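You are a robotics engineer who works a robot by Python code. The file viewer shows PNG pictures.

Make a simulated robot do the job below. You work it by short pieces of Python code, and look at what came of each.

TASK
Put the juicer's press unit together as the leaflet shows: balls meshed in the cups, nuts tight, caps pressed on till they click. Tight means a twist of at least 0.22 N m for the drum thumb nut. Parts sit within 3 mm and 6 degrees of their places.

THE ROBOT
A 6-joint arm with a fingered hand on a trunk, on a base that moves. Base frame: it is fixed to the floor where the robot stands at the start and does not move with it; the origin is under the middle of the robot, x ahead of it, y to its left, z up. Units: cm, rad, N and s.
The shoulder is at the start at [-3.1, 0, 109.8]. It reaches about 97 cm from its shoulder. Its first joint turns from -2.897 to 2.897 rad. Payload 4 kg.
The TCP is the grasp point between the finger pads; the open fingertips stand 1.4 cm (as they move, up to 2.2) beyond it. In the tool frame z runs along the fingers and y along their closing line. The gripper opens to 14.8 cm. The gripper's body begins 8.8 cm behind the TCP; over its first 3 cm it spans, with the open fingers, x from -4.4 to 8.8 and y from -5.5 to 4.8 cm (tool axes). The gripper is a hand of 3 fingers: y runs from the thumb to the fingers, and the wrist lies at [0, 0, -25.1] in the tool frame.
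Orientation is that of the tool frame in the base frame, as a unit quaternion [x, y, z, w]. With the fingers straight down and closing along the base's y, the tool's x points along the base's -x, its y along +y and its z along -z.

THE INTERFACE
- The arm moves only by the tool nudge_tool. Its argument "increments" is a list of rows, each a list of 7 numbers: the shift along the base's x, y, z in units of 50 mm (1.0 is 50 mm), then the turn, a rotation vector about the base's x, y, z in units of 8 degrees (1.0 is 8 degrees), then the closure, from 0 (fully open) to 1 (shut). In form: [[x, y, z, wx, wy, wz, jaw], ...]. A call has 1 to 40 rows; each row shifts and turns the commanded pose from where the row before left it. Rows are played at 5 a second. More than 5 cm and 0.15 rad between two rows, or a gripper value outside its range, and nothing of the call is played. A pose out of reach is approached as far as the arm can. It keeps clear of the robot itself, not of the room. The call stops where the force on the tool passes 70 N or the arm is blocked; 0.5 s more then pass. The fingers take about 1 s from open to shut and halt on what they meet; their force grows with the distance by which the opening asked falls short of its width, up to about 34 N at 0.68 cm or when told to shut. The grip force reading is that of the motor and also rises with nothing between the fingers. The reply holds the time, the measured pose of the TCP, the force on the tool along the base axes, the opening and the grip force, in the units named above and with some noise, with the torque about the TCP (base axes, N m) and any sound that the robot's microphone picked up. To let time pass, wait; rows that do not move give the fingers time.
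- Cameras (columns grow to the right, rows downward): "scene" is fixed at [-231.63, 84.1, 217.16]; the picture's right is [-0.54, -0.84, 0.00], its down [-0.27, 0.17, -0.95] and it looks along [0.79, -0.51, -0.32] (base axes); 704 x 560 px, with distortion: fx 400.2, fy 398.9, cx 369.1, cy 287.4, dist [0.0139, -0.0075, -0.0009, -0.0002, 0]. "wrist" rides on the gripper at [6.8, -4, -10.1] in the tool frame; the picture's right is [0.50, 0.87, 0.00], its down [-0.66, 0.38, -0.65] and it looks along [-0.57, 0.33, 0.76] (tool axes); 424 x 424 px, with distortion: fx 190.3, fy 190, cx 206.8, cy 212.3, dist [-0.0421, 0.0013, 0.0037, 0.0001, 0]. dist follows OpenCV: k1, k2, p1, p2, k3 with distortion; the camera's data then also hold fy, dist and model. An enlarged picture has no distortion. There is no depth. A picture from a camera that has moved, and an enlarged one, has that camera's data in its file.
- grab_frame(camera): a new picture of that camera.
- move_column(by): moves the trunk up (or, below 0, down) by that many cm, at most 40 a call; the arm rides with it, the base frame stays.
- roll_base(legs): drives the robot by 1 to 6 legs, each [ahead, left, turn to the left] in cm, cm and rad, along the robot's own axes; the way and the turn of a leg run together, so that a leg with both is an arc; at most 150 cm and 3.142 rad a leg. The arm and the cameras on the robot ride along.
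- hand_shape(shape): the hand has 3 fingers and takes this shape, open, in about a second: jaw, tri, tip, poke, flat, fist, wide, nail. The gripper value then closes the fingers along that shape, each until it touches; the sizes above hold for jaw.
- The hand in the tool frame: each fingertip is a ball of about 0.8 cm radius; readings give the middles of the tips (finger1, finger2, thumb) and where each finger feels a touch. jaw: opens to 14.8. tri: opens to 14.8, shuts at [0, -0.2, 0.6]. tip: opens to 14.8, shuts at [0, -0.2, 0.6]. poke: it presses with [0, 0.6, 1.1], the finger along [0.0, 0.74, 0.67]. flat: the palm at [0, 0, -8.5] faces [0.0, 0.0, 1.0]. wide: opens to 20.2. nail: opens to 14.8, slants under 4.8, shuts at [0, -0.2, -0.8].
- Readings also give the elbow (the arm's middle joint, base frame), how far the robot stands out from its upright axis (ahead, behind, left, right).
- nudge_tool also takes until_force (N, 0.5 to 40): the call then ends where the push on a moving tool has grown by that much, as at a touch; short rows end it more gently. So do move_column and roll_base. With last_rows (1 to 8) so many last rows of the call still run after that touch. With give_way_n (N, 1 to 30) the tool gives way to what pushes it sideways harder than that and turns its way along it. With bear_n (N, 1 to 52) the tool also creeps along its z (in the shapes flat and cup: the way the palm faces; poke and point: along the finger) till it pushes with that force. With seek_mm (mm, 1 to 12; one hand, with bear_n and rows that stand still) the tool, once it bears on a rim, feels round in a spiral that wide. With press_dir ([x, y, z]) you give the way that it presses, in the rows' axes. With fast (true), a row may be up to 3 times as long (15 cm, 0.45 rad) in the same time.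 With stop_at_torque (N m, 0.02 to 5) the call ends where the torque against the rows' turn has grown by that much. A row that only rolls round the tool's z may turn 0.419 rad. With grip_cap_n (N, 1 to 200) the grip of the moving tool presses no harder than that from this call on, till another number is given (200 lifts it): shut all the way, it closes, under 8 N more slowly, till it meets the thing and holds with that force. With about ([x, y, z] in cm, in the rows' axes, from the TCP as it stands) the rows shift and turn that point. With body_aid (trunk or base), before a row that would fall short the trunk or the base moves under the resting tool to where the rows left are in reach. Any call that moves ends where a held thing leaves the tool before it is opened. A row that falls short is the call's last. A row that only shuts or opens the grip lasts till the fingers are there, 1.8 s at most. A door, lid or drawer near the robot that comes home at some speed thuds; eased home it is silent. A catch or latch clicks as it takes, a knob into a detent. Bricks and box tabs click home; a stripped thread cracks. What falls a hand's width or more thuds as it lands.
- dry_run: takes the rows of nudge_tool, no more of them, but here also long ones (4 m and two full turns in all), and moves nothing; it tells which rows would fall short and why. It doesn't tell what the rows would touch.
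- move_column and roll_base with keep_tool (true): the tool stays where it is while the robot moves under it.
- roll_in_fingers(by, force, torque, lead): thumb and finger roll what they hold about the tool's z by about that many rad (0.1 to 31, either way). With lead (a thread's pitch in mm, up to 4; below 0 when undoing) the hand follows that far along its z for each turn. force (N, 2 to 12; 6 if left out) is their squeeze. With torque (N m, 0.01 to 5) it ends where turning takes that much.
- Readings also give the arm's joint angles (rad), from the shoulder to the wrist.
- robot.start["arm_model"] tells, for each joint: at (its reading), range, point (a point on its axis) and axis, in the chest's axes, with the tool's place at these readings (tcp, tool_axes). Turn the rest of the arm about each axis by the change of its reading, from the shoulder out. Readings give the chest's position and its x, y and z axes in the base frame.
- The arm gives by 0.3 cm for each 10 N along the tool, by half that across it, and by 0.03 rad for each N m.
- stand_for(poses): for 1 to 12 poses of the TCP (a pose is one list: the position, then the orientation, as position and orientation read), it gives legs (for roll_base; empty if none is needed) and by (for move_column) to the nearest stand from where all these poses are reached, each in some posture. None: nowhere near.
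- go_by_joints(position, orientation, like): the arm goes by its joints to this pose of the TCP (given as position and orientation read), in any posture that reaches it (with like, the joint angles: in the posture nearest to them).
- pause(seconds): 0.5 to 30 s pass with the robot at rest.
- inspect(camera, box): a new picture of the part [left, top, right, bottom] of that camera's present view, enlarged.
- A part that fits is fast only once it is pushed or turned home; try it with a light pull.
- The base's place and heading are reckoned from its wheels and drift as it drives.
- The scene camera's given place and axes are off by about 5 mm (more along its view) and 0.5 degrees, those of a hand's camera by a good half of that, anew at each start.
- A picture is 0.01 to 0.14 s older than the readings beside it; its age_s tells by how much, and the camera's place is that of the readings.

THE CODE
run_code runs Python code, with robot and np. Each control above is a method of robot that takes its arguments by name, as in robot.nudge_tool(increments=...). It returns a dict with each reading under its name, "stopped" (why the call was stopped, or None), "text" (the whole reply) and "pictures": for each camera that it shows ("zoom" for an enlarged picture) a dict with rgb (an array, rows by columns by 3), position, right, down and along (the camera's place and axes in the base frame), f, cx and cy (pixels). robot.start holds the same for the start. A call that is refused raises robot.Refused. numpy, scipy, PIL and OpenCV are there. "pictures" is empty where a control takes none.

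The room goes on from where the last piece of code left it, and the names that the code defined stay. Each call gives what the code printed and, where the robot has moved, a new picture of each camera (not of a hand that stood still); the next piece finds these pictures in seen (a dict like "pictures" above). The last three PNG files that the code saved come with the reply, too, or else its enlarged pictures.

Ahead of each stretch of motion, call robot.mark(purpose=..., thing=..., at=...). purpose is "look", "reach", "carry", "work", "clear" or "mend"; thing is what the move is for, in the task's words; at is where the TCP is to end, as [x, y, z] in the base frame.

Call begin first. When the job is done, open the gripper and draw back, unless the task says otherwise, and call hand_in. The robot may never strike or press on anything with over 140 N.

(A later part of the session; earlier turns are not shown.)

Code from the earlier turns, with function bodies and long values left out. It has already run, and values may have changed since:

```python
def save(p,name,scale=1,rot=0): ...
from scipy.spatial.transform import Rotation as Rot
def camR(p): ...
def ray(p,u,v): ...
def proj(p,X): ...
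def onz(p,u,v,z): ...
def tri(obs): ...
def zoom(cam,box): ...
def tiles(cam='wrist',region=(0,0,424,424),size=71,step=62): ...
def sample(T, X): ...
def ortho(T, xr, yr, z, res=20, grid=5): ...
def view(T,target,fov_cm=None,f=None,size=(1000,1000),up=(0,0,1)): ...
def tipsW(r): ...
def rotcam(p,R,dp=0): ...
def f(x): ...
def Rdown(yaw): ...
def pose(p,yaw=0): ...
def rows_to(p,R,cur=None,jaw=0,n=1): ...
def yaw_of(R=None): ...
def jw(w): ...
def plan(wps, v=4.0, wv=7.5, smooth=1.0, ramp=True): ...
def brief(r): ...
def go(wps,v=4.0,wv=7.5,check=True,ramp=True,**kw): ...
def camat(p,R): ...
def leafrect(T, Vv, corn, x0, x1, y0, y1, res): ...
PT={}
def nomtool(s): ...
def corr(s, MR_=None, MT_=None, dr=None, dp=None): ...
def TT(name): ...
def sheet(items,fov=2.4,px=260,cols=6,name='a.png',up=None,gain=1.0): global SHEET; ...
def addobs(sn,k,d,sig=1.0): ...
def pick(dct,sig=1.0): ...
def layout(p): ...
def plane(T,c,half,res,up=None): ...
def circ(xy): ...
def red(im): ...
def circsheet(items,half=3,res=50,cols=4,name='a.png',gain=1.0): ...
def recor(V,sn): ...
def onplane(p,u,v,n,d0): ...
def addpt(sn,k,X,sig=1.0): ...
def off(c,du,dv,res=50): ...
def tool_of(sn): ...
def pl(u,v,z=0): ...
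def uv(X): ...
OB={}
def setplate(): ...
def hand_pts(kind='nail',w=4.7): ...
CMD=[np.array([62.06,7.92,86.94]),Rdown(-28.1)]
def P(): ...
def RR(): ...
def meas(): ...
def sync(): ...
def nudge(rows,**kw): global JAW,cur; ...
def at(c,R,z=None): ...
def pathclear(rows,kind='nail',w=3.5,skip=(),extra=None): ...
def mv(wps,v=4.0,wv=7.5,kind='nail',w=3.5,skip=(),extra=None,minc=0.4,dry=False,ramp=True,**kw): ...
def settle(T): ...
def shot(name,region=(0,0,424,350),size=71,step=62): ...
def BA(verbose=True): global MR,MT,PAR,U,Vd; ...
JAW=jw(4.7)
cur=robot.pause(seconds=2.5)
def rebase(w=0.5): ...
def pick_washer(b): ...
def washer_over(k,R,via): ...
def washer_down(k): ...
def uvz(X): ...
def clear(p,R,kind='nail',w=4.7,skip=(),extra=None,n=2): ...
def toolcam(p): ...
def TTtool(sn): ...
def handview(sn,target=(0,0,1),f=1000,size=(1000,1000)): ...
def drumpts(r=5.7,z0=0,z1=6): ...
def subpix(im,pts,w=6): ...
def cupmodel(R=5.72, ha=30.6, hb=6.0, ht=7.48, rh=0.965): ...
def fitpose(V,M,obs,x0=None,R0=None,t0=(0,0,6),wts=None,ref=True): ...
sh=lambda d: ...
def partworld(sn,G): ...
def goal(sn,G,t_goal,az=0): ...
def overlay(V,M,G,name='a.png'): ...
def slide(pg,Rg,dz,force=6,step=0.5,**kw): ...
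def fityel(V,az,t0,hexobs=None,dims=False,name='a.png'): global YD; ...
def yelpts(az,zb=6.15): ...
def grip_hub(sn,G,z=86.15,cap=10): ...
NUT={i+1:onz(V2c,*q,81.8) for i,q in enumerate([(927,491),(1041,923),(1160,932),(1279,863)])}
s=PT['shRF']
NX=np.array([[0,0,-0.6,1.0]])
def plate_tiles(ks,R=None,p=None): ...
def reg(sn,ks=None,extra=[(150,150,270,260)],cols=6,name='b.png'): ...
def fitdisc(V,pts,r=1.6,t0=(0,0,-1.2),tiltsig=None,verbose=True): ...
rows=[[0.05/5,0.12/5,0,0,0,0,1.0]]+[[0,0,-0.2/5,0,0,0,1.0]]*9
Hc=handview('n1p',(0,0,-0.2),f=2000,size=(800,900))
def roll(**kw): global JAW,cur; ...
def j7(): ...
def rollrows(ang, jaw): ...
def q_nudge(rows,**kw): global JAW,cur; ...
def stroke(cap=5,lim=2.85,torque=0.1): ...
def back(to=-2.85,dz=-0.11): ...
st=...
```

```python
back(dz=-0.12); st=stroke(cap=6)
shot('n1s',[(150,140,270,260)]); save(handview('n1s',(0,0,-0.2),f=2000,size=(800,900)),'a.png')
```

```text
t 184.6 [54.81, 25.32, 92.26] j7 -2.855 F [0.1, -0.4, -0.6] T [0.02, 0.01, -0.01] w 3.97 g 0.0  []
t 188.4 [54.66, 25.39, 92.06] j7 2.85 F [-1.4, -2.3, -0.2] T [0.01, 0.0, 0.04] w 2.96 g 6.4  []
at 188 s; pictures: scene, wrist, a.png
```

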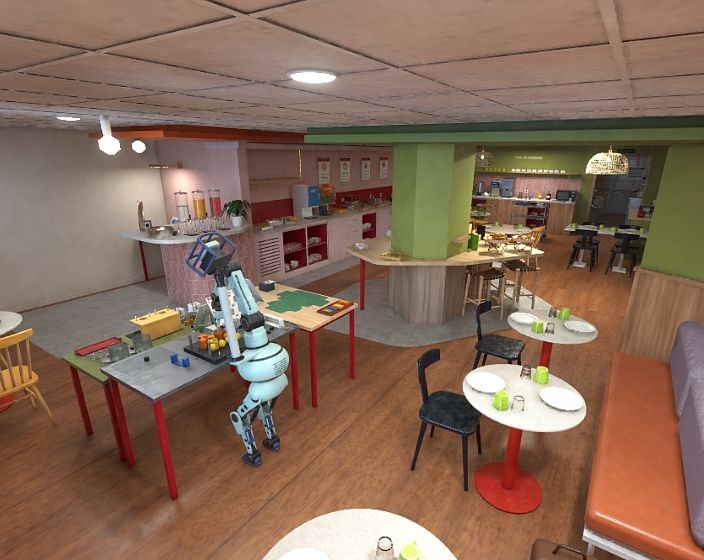

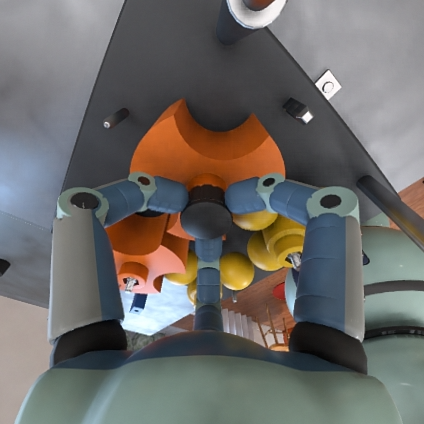

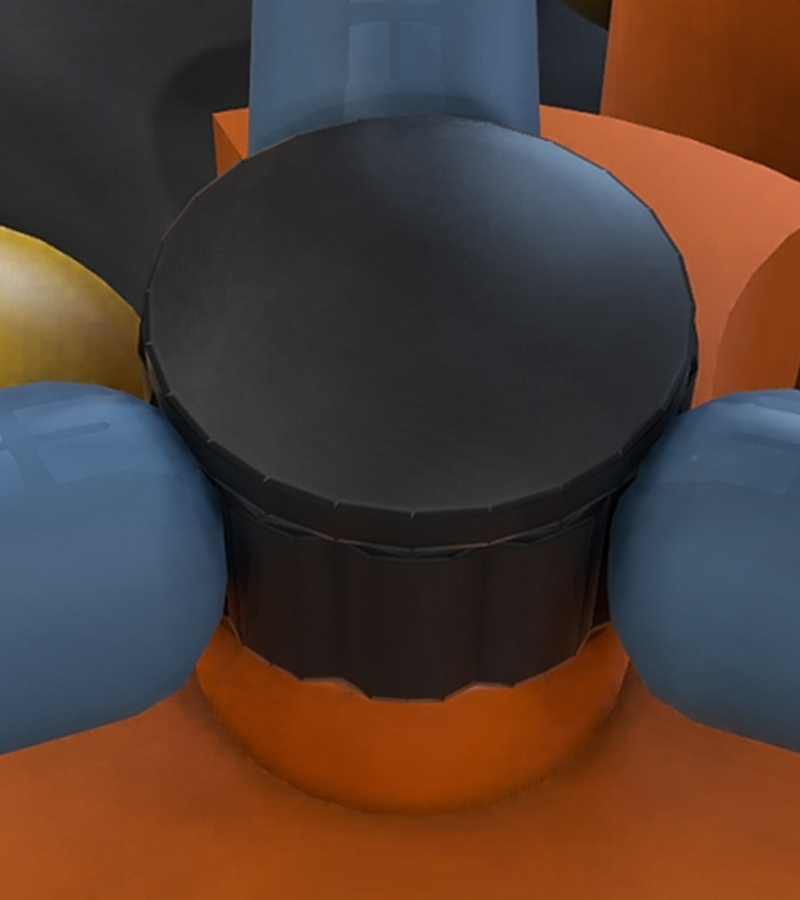

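```python
back(to=-1.2,dz=0.0)
roll(by=9.4,torque=0.3,lead=1.25,force=12); print(cur['text'])
shot('n1t',[(150,140,270,260)]); save(handview('n1t',(0,0,-0.2),f=2000,size=(800,900)),'a.png')
```

```text
t 192.0 [54.68, 25.44, 92.1] j7 -1.189 F [1.1, 0.3, 0.6] T [0.01, -0.01, 0.0] w 3.97 g 0.0  []
t 220.0 p [54.59, 25.38, 91.97] yaw 151.4 tilt [-0.002  0.   ] F [-0.8, 0.3, 0.7] T [-0.04, 0.0, 0.06] w 4.06 g 0.0 STOP the twist at the wrist rose to the torque asked for
    mean force: [0.15, -0.16, 0.18]
    fingers rolled: 6.51
    strokes: 4
    stopped: the twist at the wrist rose to the torque asked for
[[2.44, 1.42, -0.81], [-2.33, 1.36, -0.83], [0.0, -2.8, -0.96]] [0.131, 0.253, 0.0, 2.108, 0.033, 0.628, 2.327]
time_s: 220.0
position: [54.59, 25.38, 91.97]
orientation: [0.969, -0.247, -0.001, 0.0]
contact_force: [-0.8, 0.3, 0.7]
mean force: [0.15, -0.16, 0.18]
wrist_torque: [-0.04, 0.0, 0.06]
grip_width: 4.06
grip_force: 0.0
shape: nail
fingertips: [[2.44, 1.42, -0.81], [-2.33, 1.36, -0.83], [0.0, -2.8, -0.96]]
joint angles: [0.131, 0.253, 0.0, 2.108, 0.033, 0.628, 2.327]
elbow: [32.14, 19.64, 142.67]
trunk travel left (down, up): [-25.0, 6.7]
robot x, y, heading: [17.83, 15.21, 0.41]
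stands out: [48.5, 29.3, 34.9, 26.0]
chest position: [12.08, 12.52, 110.14]
chest axes: [[0.9051, 0.3963, -0.1542], [-0.4011, 0.916, 0.0], [0.1412, 0.0618, 0.988]]
fingers rolled: 6.51
strokes: 4
stopped: the twist at the wrist rose to the torque asked for
at 220 s; pictures: scene, wrist, a.png
```

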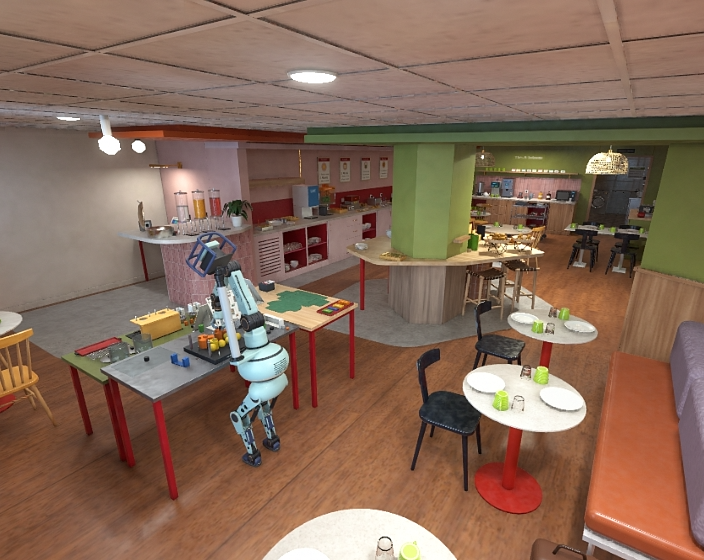

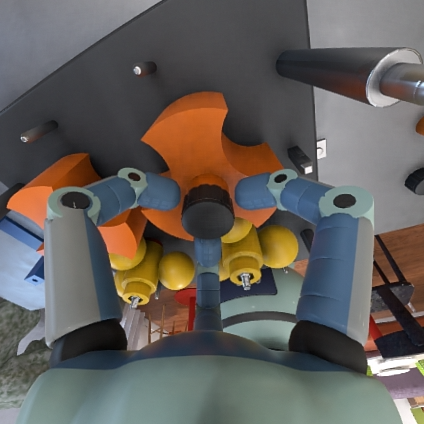

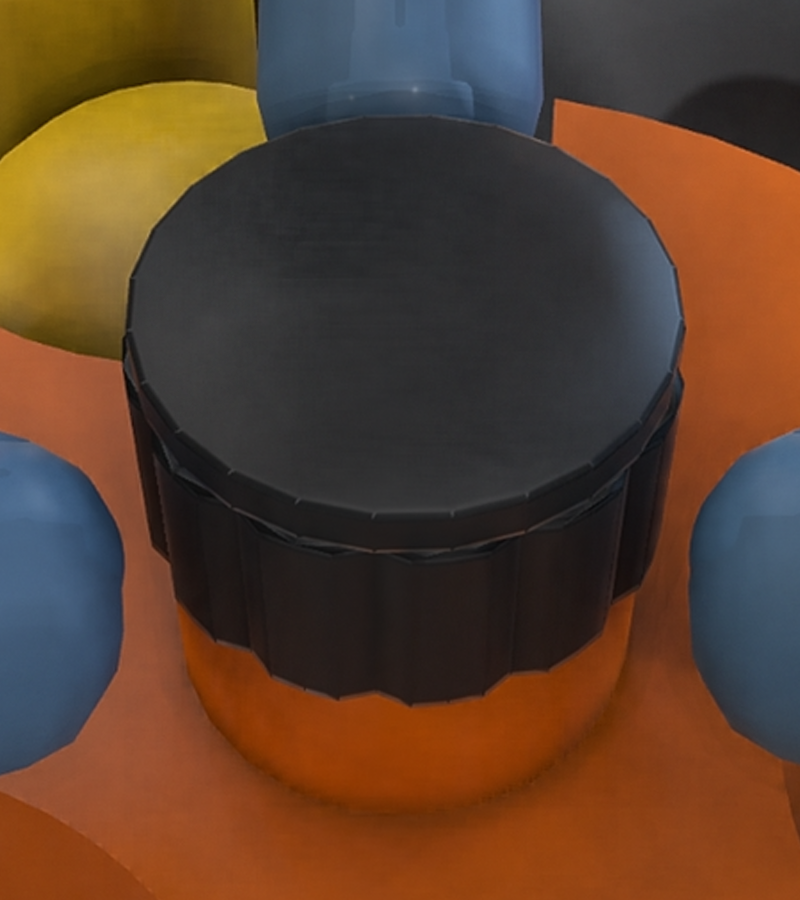

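```python
CMD[1]=meas()[1]; CMD[0]=np.array([54.68,25.4,91.98])
OB['nRF']=(*PT['shRF'][:2],1.7,93.45)
c=NUT[2]; p=P(); OB.pop('nut2'); R=Rdown(-45)
robot.mark(purpose='reach',thing='thumb nut',at=[c[0],c[1],80.1])
mv([((p[0],p[1],94.6),Rdown(-200),jw(4.4)),((53.8,19,96),Rdown(-160)),((52.3,6,95),Rdown(-95)),((c[0]+0.3,c[1]+1,88),Rdown(-52)),((c[0],c[1],84),R),((c[0],c[1],80.12),R,jw(4.3))],v=3.5,wv=8.2,w=4.4,skip=('shRF','dRF','dRFh','nRF'))
nudge([[0,0,0,0,0,0,1.0]],grip_cap_n=6); print(cur['fingertips'])
def nutview():
    z=toolcam(zoom('wrist',[172,172,243,243])); return view([z],(0,0,-0.7),f=1500,size=(500,520),up=(0,0,-1))['rgb']
A=[nutview()]
robot.mark(purpose='carry',thing='thumb nut',at=[*PT['shLF'][:2],92.4])
nudge([[0,0,0.16,0,0,0,1.0]]); A.append(nutview())
cur=robot.pause(seconds=1.5); brief(cur); A.append(nutview())
save(np.hstack(A),'a.png')
```

```text
clear [(2.33, 'nut3', [51.0, -3.8, 80.6]), (2.43, 'postRF', [54.2, 21.6, 95.4]), (2.58, 'dRN', [54.7, 25.4, 92.6])] rows 23
t 224.9 p [50.82, -3.78, 80.05] yaw -44.9 tilt [-0.003  0.003] F [-0.2, 0.7, 1.6] T [-0.03, 0.03, -0.01] w 4.28 g 0.1  
    touch: [-, -, [-0.07, -2.87, 0.04]]
    joints allow a turn about the tool's z of: [4.538, -1.396]
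    meas-cmd [-0.17  0.04 -0.07] [0.19 0.17 0.08]
t 226.2 p [50.73, -3.74, 79.9] yaw -44.9 tilt [-0.001  0.003] F [-0.3, -0.9, -0.3] T [-0.03, 0.01, -0.02] w 3.13 g 6.3  
    mean force: [0.11, 0.12, 0.3]
    touch: [[1.46, 0.76, -0.93], [-1.54, 0.84, -0.94], [0.02, -1.67, -0.87]]
    joints allow a turn about the tool's z of: [4.538, -1.396]
    meas-cmd [-0.26  0.08 -0.22] [0.15 0.06 0.08]
[[1.87, 1.08, -0.88], [-2.03, 1.07, -0.84], [-0.01, -2.28, -0.84]]
t 226.8 p [50.92, -3.7, 80.83] yaw -44.9 tilt [0.002 0.004] F [0.4, 0.7, -0.7] T [-0.02, 0.02, -0.03] w 3.15 g 6.4  
    touch: [[1.47, 0.79, -0.86], [-1.53, 0.74, -0.87], [0.07, -1.71, -0.87]]
    joints allow a turn about the tool's z of: [4.538, -1.396]
    meas-cmd [-0.07  0.12 -0.09] [ 0.21 -0.09  0.08]
t 228.3 p [50.93, -3.71, 80.8] yaw -44.9 tilt [-0.001  0.003] F [0.5, 0.0, 0.1] T [0.01, 0.05, 0.0] w 3.15 g 5.5  
    mean force: [0.13, -0.01, -0.36]
    touch: [[1.41, 0.82, -0.86], [-1.52, 0.85, -0.88], [-0.02, -1.71, -0.87]]
at 228 s; pictures: scene, wrist, a.png
```

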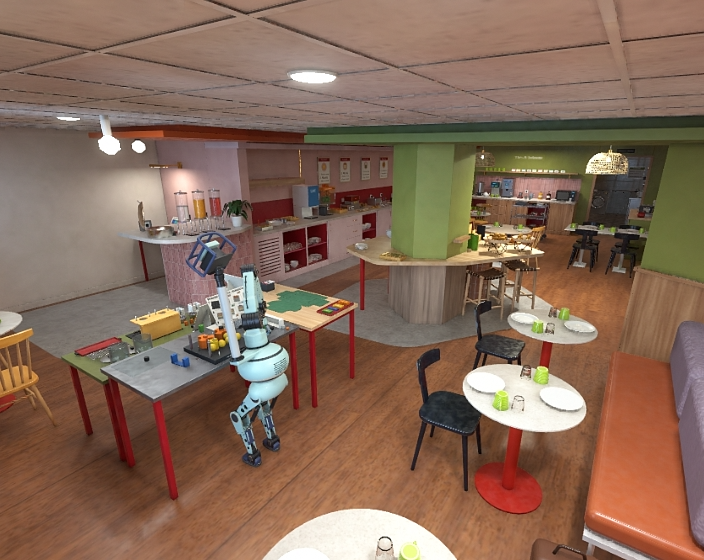

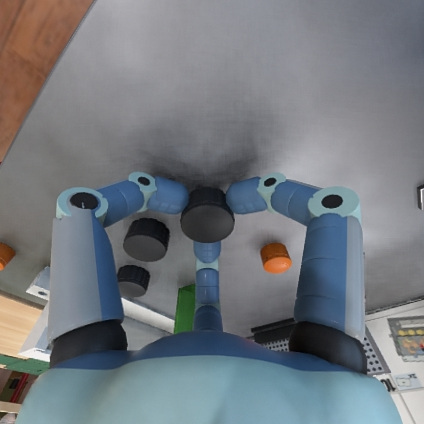

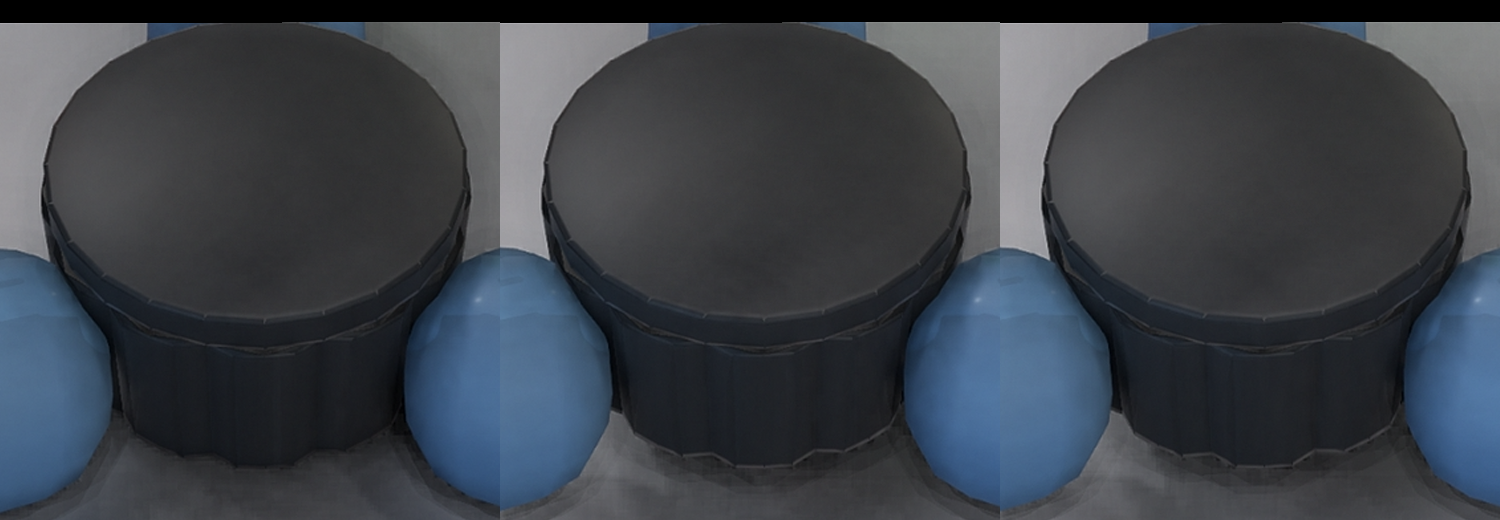

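```python
rebase(0.6); p=P(); s=PT['shLF']; R=Rdown(25)
mv([((p[0],p[1],83),None),((p[0]+0.5,p[1]+2,90),Rdown(-35)),((52,6,95.7),Rdown(-20)),((49.8,33,95.7),R),((s[0],s[1],94.8),R),((s[0],s[1],93.4),R)],v=2.3,wv=5,w=3.1,extra=NX,skip=('shLF',))
reg('n2h')
Hb=handview('n2h',(0,0,-0.2),f=2000,size=(800,900)); save(Hb,'a.png')
```

```text
clear [(1.3, 'dLFh', [49.3, 37.9, 93.4]), (2.18, 'nRF', [50.6, 23.7, 95.7]), (2.48, 'nut3', [51.0, -3.8, 81.4])] rows 25
t 233.6 p [49.43, 38.1, 93.37] yaw 24.8 tilt [-0.004 -0.001] F [0.2, -0.3, -1.2] T [0.0, -0.02, -0.03] w 3.04 g 5.9  
    touch: [[1.45, 0.71, -0.93], [-1.49, 0.62, -0.89], [-0.04, -1.67, -0.95]]
    joints allow a turn about the tool's z of: [4.363, -1.571]
    meas-cmd [ 0.13  0.17 -0.03] [-0.05  0.22 -0.18]
at 234 s; pictures: scene, wrist, b.png, a.png
```

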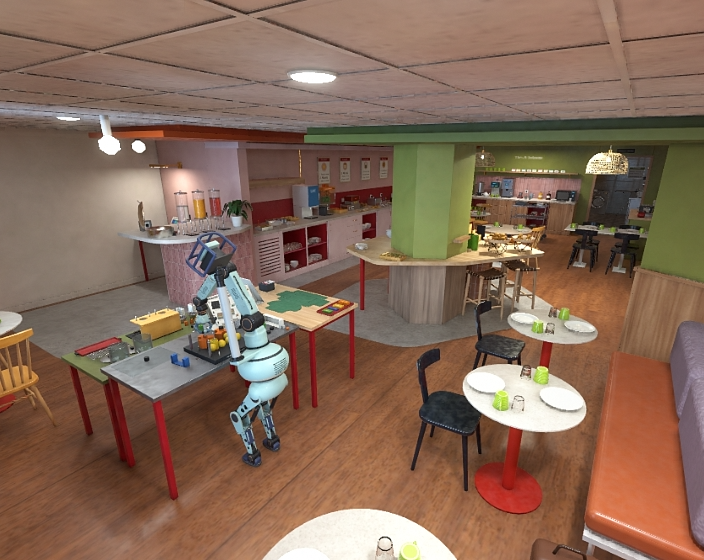

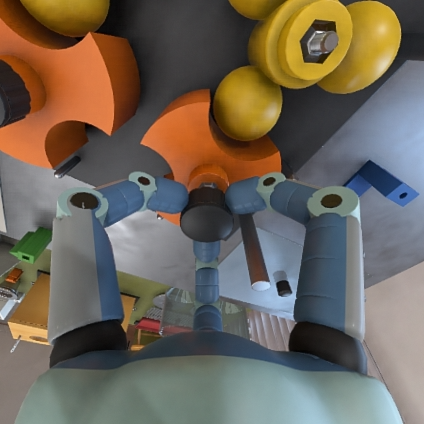

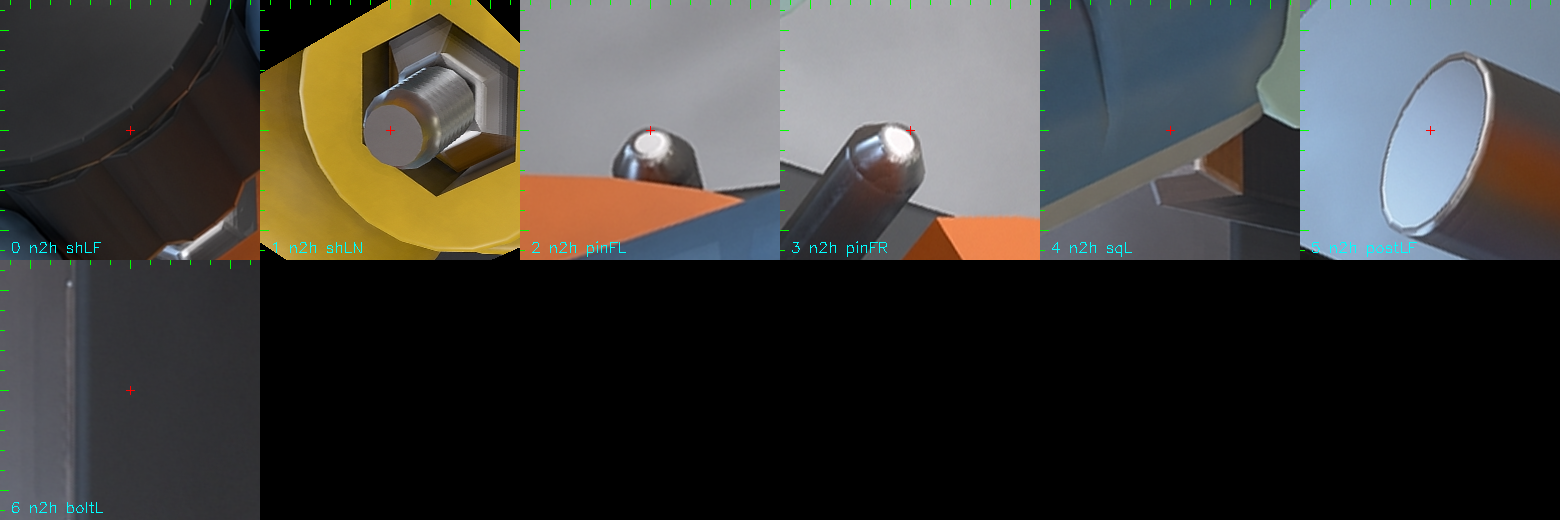

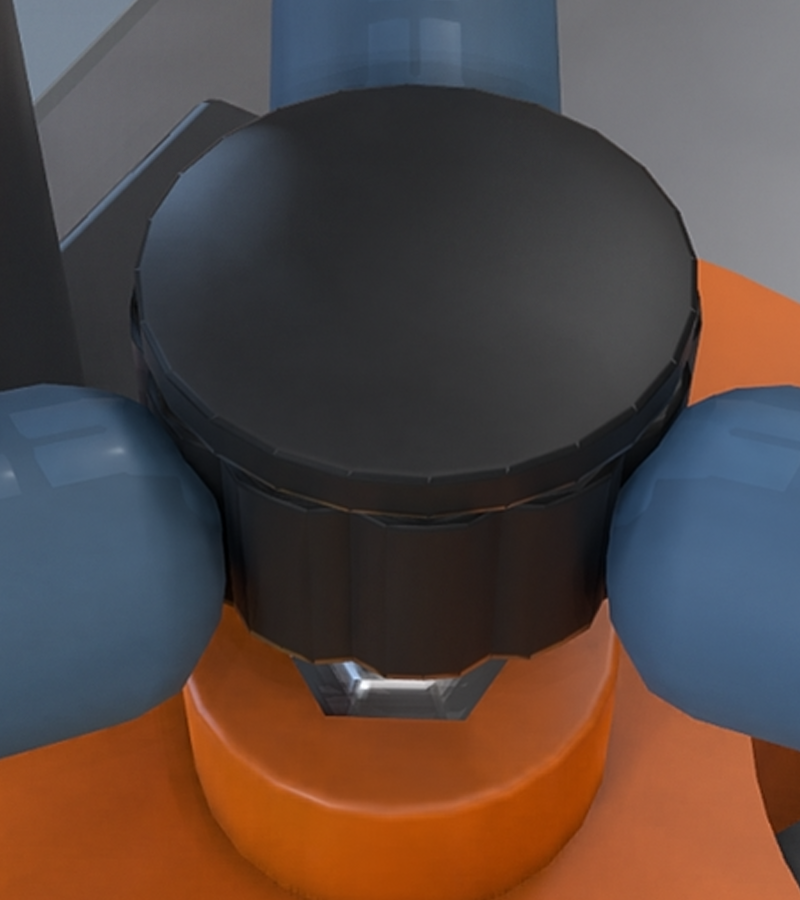

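```python
pick({1:(392,136),2:(650,144),3:(899,143),5:(1436,143)}); BA(False)
def nut_goal(sn,V,pp,k,r=1.66,h=1.72):
    n,c=fitdisc(V,pp,r=r); p,M=tool_of(sn); b=p+M@(c-h*n); print('bottom',b.round(2),'axis',np.degrees((M@n)[:2]).round(1),'tool',p.round(2),'stud',PT[k].round(2))
    return PT[k]-b,PT[k]-p
d,dt=nut_goal('n2h',Hb,[(407,84),(477,88),(545,105),(600,133),(649,169),(680,211),(696,260),(695,311),(675,361),(636,406),(578,442),(508,466),(429,475),(350,470),(276,450),(213,417),(167,374),(141,324),(136,270),(150,217),(180,173),(226,134),(338,93)],'shLF')
print(d,dt)
def nut_down(d):
    assert np.linalg.norm(d[:2])<0.4
    p=P()+[d[0],d[1],0]
    rows=[[d[0]/5,d[1]/5,max(0.15+d[2],-0.5)/5*(d[2]<-0.15),0,0,0,1.0]]+[[0,0,-0.2/5,0,0,0,1.0]]*8
    R=RR(); nudge(rows,until_force=3); CMD[0]=np.array([p[0],p[1],CMD[0][2]]); CMD[1]=R; print(cur['fingertips'])
nut_down(d)
save(nutview(),'a.png',1.5)
```

```text
MR deg [ 0.26 -0.07  0.3 ] [0.03 0.03 0.08] MT [ 0.332 -0.098 -0.088] [0.031 0.03  0.061] rms 0.018 worst [(0.042, ('s0', 'sqR')), (0.059, ('s0', 'pinFL')), (0.074, ('s0', 'postRF'))]
x0,y0,th 47.336 29.655 23.5 [0.032 0.031 0.001]
tilt [0.9 1.3] [0.2 0.2] c [-0.174 -0.011 -1.768] [0.012 0.007 0.014] res [ 0.3  1.   1.  -1.3  0.3 -0.2 -0.8 -0.3  0.6  1.1  0.4 -0.1 -1.2 -0.8
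 -0.2  0.7  1.1  0.4 -1.  -0.6 -0.1  1.1 -1.5]
bottom [49.5  38.02 93.39] axis [1.  1.5] tool [49.36 37.99 93.35] stud [49.3  37.93 92.92]
[-0.19844651 -0.08349796 -0.4742939 ] [-0.05936012 -0.06152124 -0.42604907]
t 235.0 p [49.21, 38.02, 92.79] yaw 24.8 tilt [-0.004 -0.001] F [-0.1, 0.7, -0.3] T [-0.02, 0.01, 0.0] w 3.05 g 6.1 STOP stopped in row 5: the force on the tool changed by as much as was asked; the commanded pose now lies on the row's line, as far along as the tool got
    touch: [[1.4, 0.64, -0.93], [-1.51, 0.68, -0.86], [-0.05, -1.66, -0.92]]
    joints allow a turn about the tool's z of: [4.363, -1.571]
    stopped in row 5: the force on the tool changed by as much as was asked; the commanded pose now lies on the row's line, as far along as the tool got
[[1.96, 0.94, -0.77], [-1.99, 1.05, -0.9], [-0.01, -2.28, -0.84]]
at 235 s; pictures: scene, wrist, a.png
```

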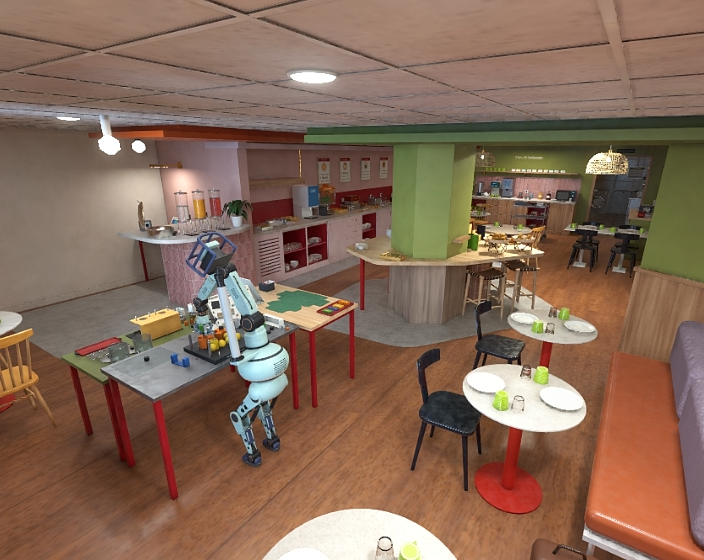

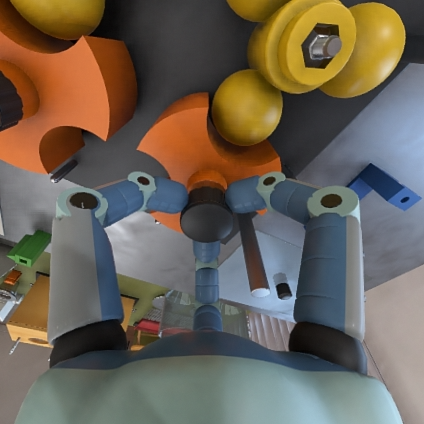

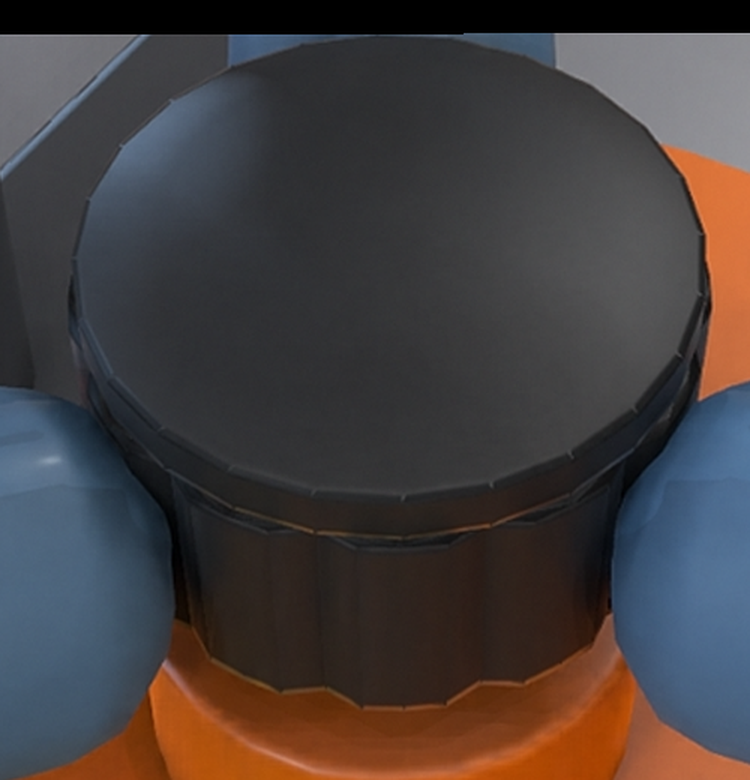

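```python
reg('n2p')
Hb=handview('n2p',(0,0,-0.2),f=2000,size=(800,900)); save(Hb,'a.png')
```

```text
at 235 s; pictures: b.png, a.png
```

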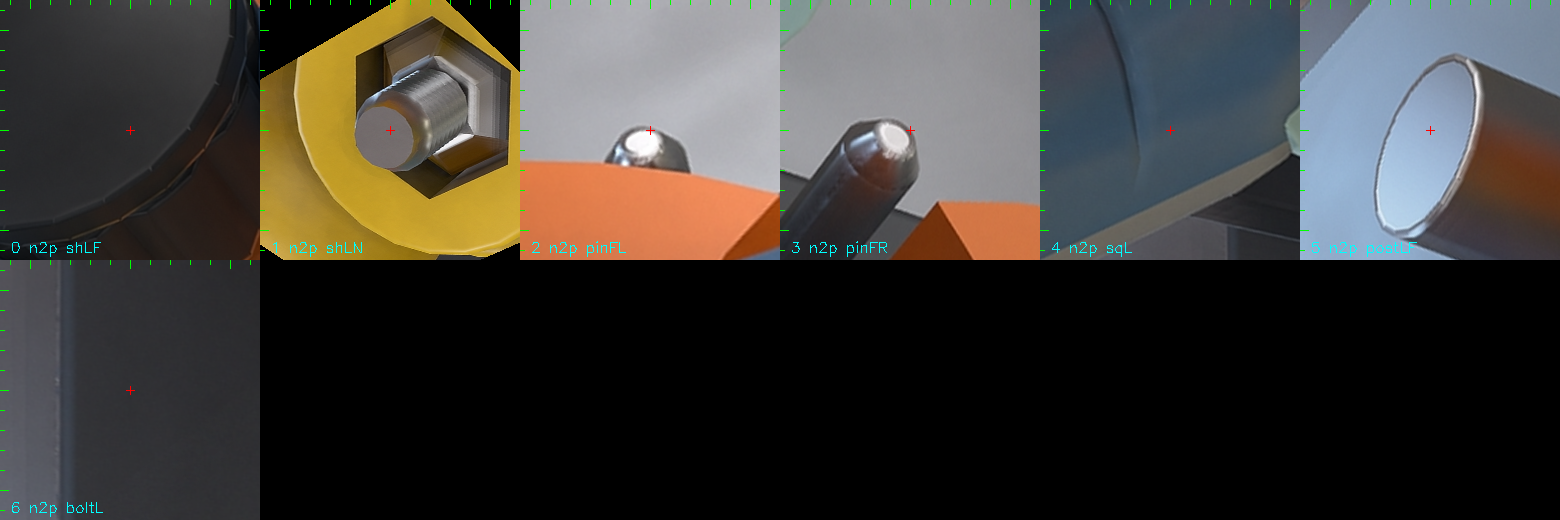

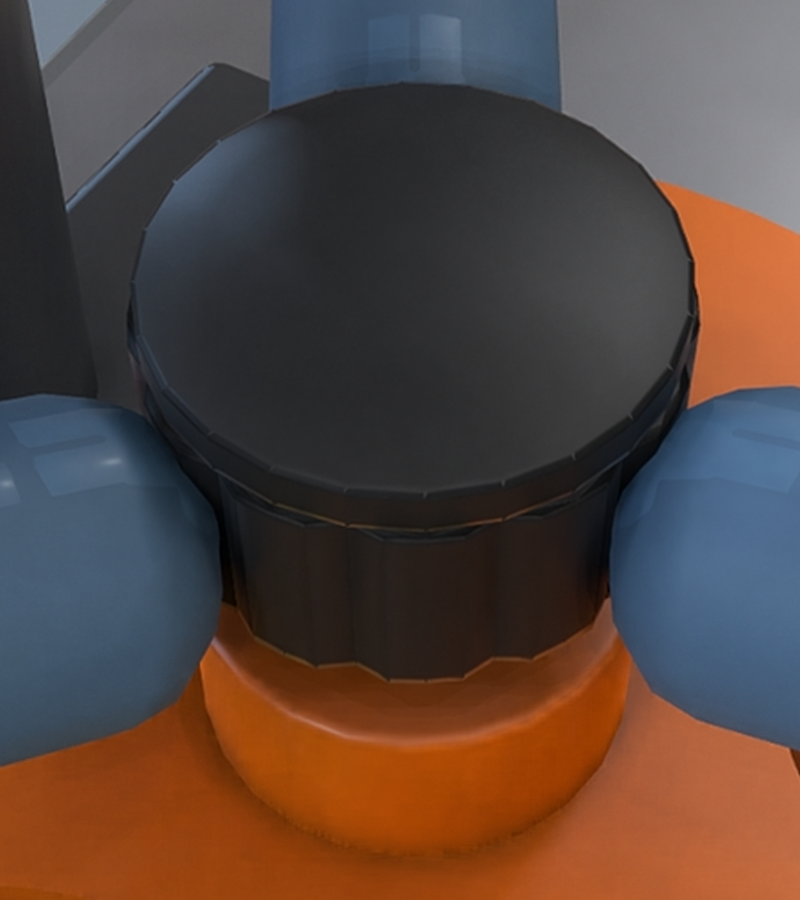

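```python
pick({1:(384,138),2:(641,142),3:(893,138),5:(1428,144)}); BA(False)
d,dt=nut_goal('n2p',Hb,[(405,83),(475,87),(541,103),(598,131),(645,168),(678,213),(694,263),(692,318),(673,371),(633,420),(574,459),(504,484),(425,494),(346,490),(272,469),(209,434),(163,388),(137,337),(133,283),(146,229),(174,181),(218,140),(337,92)],'shLF'); print(d,dt)
```

```text
MR deg [ 0.27 -0.07  0.3 ] [0.03 0.03 0.08] MT [ 0.338 -0.098 -0.091] [0.03  0.029 0.061] rms 0.018 worst [(0.042, ('s0', 'sqR')), (0.056, ('s0', 'pinFL')), (0.073, ('s0', 'postRF'))]
x0,y0,th 47.329 29.659 23.51 [0.031 0.03  0.001]
tilt [ 0.3 -1.4] [0.2 0.2] c [-0.109 -0.028 -1.76 ] [0.012 0.007 0.014] res [-0.2  0.   0.7 -0.1  0.2  0.1 -0.6 -1.   0.4  1.1  0.6 -0.2 -1.3 -0.2
  0.   0.5  0.7  0.8 -1.2 -1.2  0.5  1.5 -1.1]
bottom [49.3  37.95 92.8 ] axis [-1.1 -0.2] tool [49.15 37.92 92.76] stud [49.29 37.94 92.92]
[-0.01006534 -0.01491065  0.11966439] [0.14108773 0.01496677 0.1598068 ]
at 235 s; pictures: none, as the robot has not moved
```

```python
p=P();R=RR()
nudge([[0,0,-0.15/5,0,0,0,1.0]]*7,until_force=4); CMD[0]=np.array([p[0],p[1],CMD[0][2]]); CMD[1]=R
shot('n2q',[(150,140,270,260)]); save(handview('n2q',(0,0,-0.2),f=2000,size=(800,900)),'a.png')
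```

```text
t 237.0 p [49.29, 38.02, 92.11] yaw 24.8 tilt [-0.002 -0.   ] F [0.6, 1.3, 1.6] T [-0.01, 0.02, 0.01] w 3.03 g 5.6 STOP stopped in row 7: the force on the tool changed by as much as was asked; the commanded pose now lies on the row's line, as far along as the tool got
    touch: [[1.46, 0.73, -0.86], [-1.52, 0.75, -0.92], [-0.02, -1.72, -0.94]]
    joints allow a turn about the tool's z of: [4.363, -1.571]
    stopped in row 7: the force on the tool changed by as much as was asked; the commanded pose now lies on the row's line, as far along as the tool got
at 237 s; pictures: scene, wrist, a.png
```

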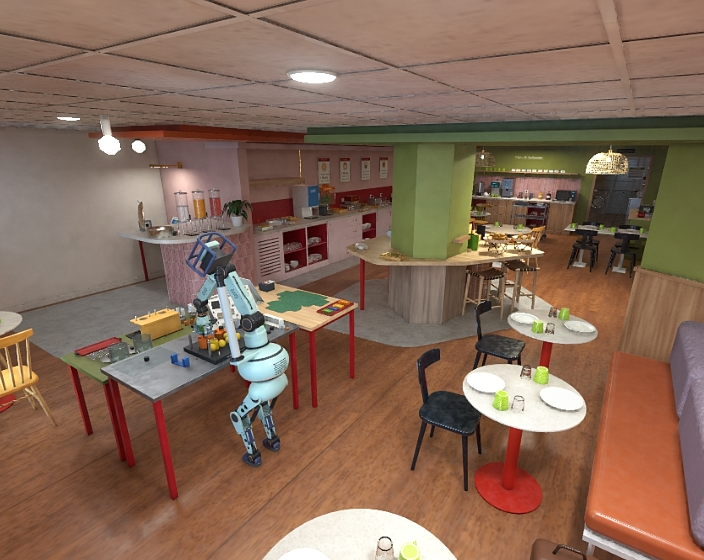

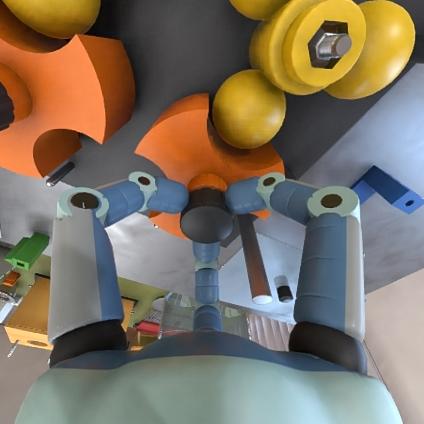

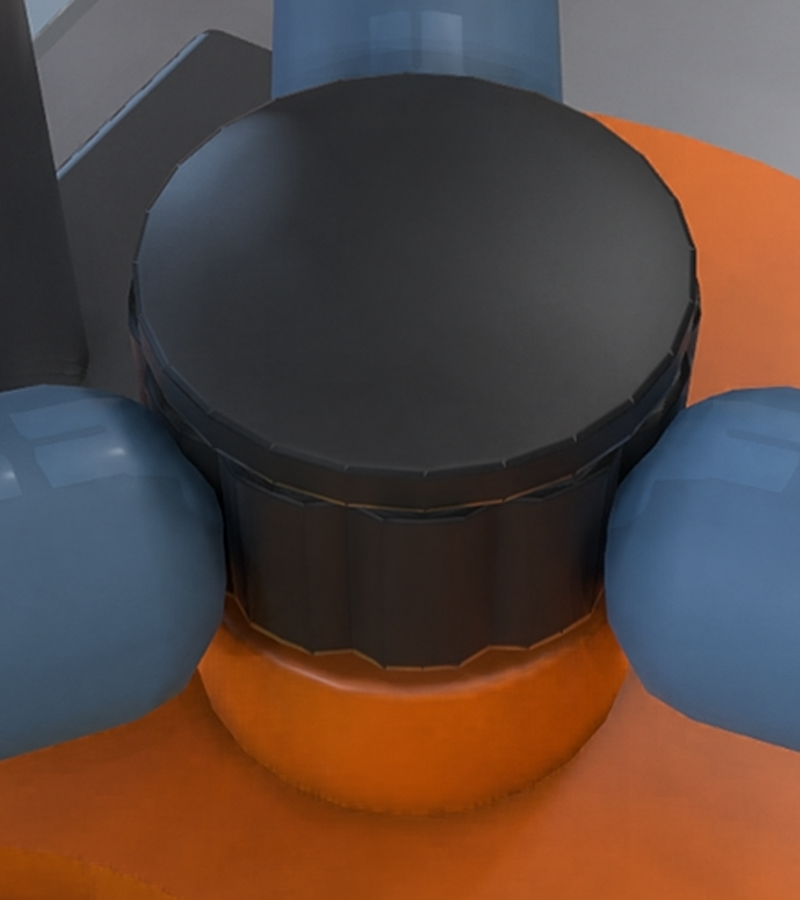

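```python
def gap(sn='tmp'):
    shot(sn,[(150,140,270,260)]); return handview(sn,(0,0,-0.2),f=2000,size=(800,900))['rgb'][::2,::2]
robot.mark(purpose='work',thing='thumb nut',at=[s[0],s[1],91.9])
A=[]
rows=[[0.1/5,0.01/5,0,0,0,0,1.0]]+rollrows(2.85-j7(),1.0); q_nudge(rows,grip_cap_n=6,stop_at_torque=0.12); tot=4.2
A.append(gap())
for i in range(3):
    if cur['stopped']: break
    back(dz=[0.05,-0.1,-0.1][i]); stroke(cap=6,torque=0.12); A.append(gap())
save(np.hstack(A),'a.png')
```

```text
t 240.0 [49.4, 37.95, 92.03] j7 2.845 F [1.6, 0.2, 0.6] T [0.0, 0.01, 0.01] w 3.08 g 6.2  []
t 244.3 [49.24, 37.94, 92.13] j7 -2.847 F [-1.1, -0.4, 0.0] T [0.02, 0.02, -0.04] w 3.97 g 0.0  []
t 249.0 [49.34, 37.84, 92.04] j7 2.857 F [0.4, -0.4, -0.1] T [0.01, 0.0, 0.03] w 3.01 g 4.1  []
t 253.3 [49.34, 37.93, 92.03] j7 -2.847 F [-0.1, 0.0, 0.0] T [-0.02, 0.0, 0.0] w 3.92 g 0.0  []
t 257.6 [49.34, 37.89, 91.85] j7 2.845 F [0.1, -0.4, -0.1] T [0.02, -0.02, 0.04] w 3.0 g 4.0  []
t 261.9 [49.31, 37.79, 91.89] j7 -2.855 F [0.2, -0.5, -0.4] T [-0.03, 0.03, 0.01] w 3.87 g 0.0  []
t 266.3 [49.34, 37.87, 91.96] j7 2.847 F [1.0, -1.8, -0.2] T [0.01, 0.05, 0.02] w 3.04 g 6.1  []
at 266 s; pictures: scene, wrist, a.png
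```

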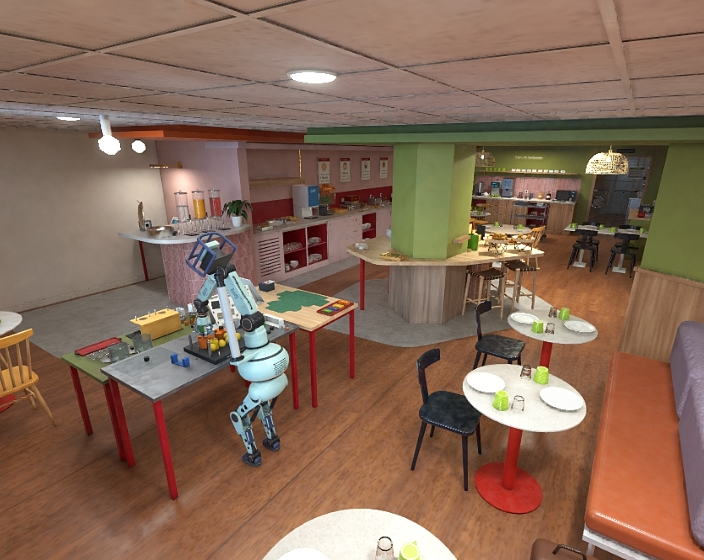

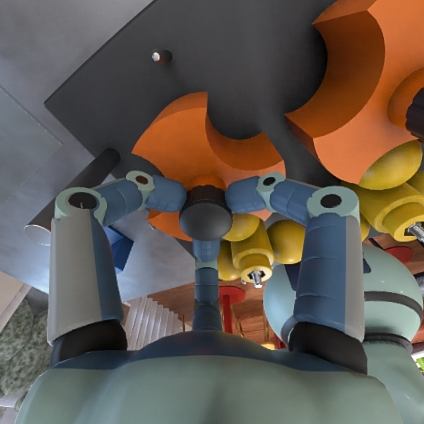

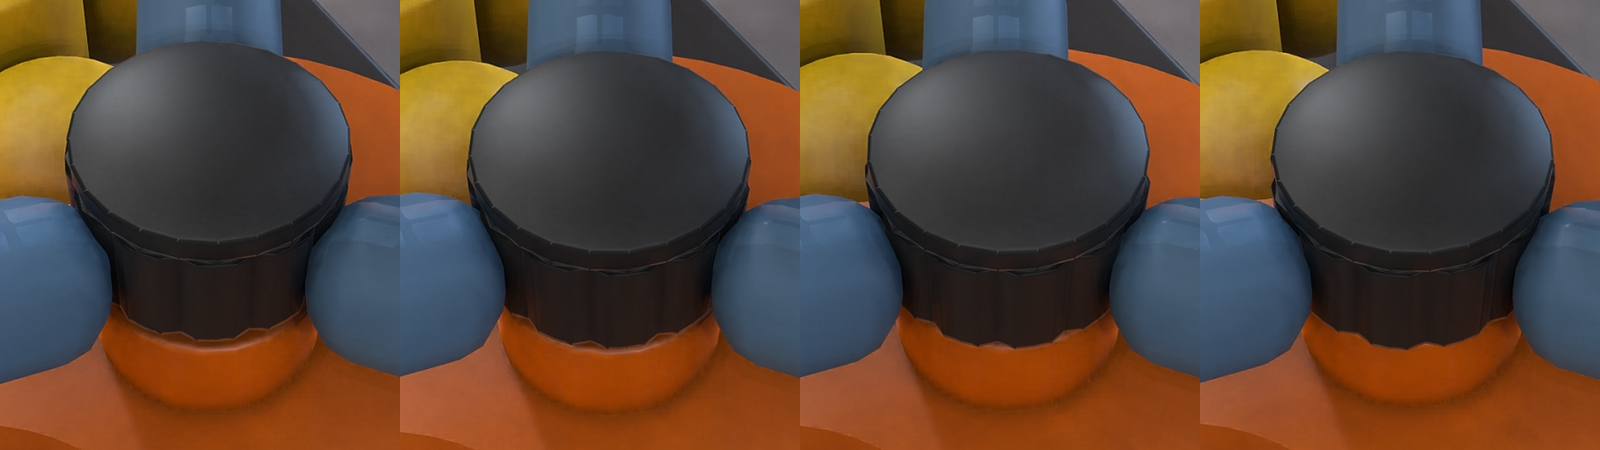

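```python
def turnrows(ang,step,jaw=1.0):
    n=int(np.ceil(ang/step)); z=RR().apply([0,0,1]); return [[0,0,0,*(z*np.degrees(ang/n)/8),jaw]]*n
back(dz=-0.05)
q_nudge([[0,0,0,0,0,0,1.0]]+turnrows(5.2,0.26),grip_cap_n=7,stop_at_torque=0.1); print(cur['fingertips'])
save(gap(),'a.png',2)
```

```text
t 270.6 [49.22, 37.92, 92.08] j7 -2.847 F [-0.2, -0.6, -0.2] T [0.0, 0.0, -0.01] w 3.96 g 0.0  []
t 275.5 [49.44, 37.86, 91.88] j7 1.548 F [1.3, 0.5, -0.4] T [-0.01, 0.02, 0.09] w 2.92 g 7.4 stopped in row 19: the torque grew by the amount asked; the commanded pose is now the measured one []
[[1.88, 1.14, -0.84], [-1.86, 1.21, -0.96], [-0.03, -2.29, -0.9]]
at 276 s; pictures: scene, wrist, a.png
```

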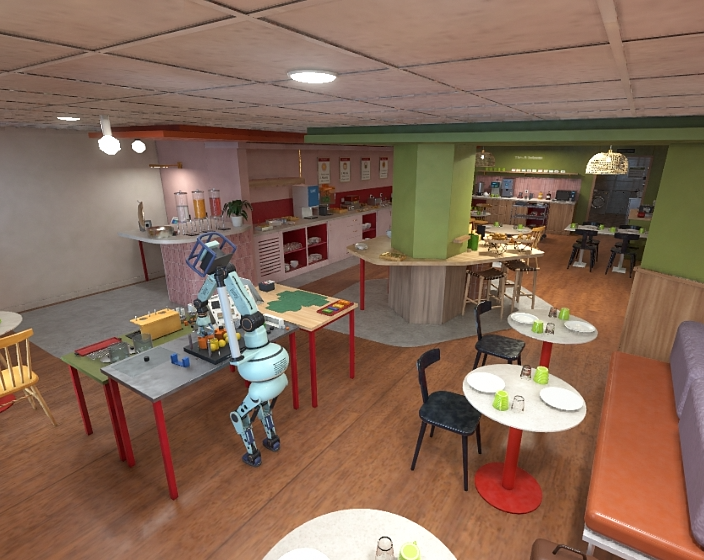

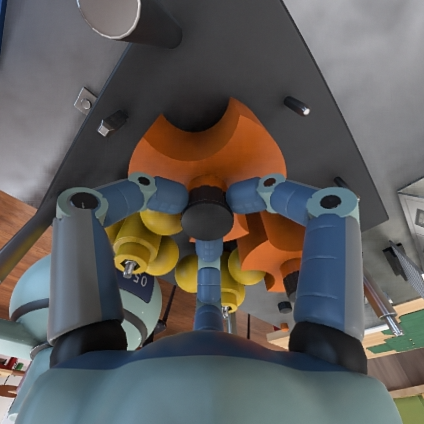

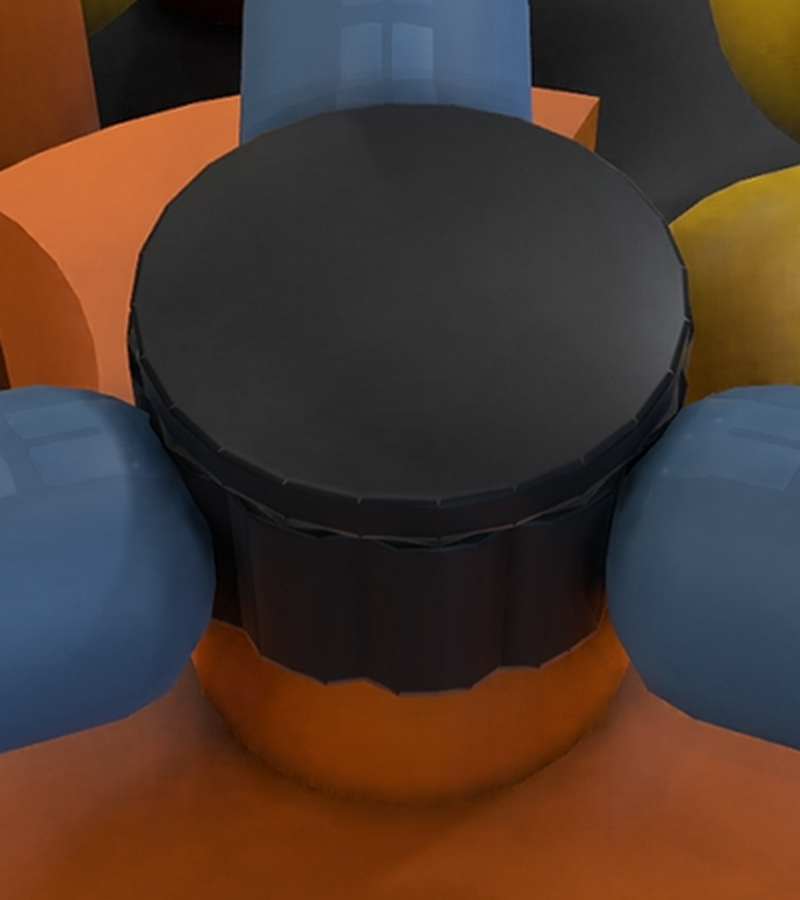

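```python
t0=cur['wrist_torque'][2]
q_nudge([[0,0,0,0,0,0,1.0]]+turnrows(1.3,0.05),grip_cap_n=20,stop_at_torque=0.30-t0); print(cur['fingertips'])
save(gap(),'a.png',2)
```

```text
t 279.8 [49.44, 37.85, 91.84] j7 1.869 F [0.0, -0.5, 0.9] T [0.02, 0.02, 0.25] w 2.87 g 20.3 stopped in row 9: the torque grew by the amount asked; the commanded pose is now the measured one []
[[1.79, 1.13, -0.9], [-1.82, 1.22, -0.9], [-0.03, -2.29, -0.9]]
at 280 s; pictures: scene, wrist, a.png
```

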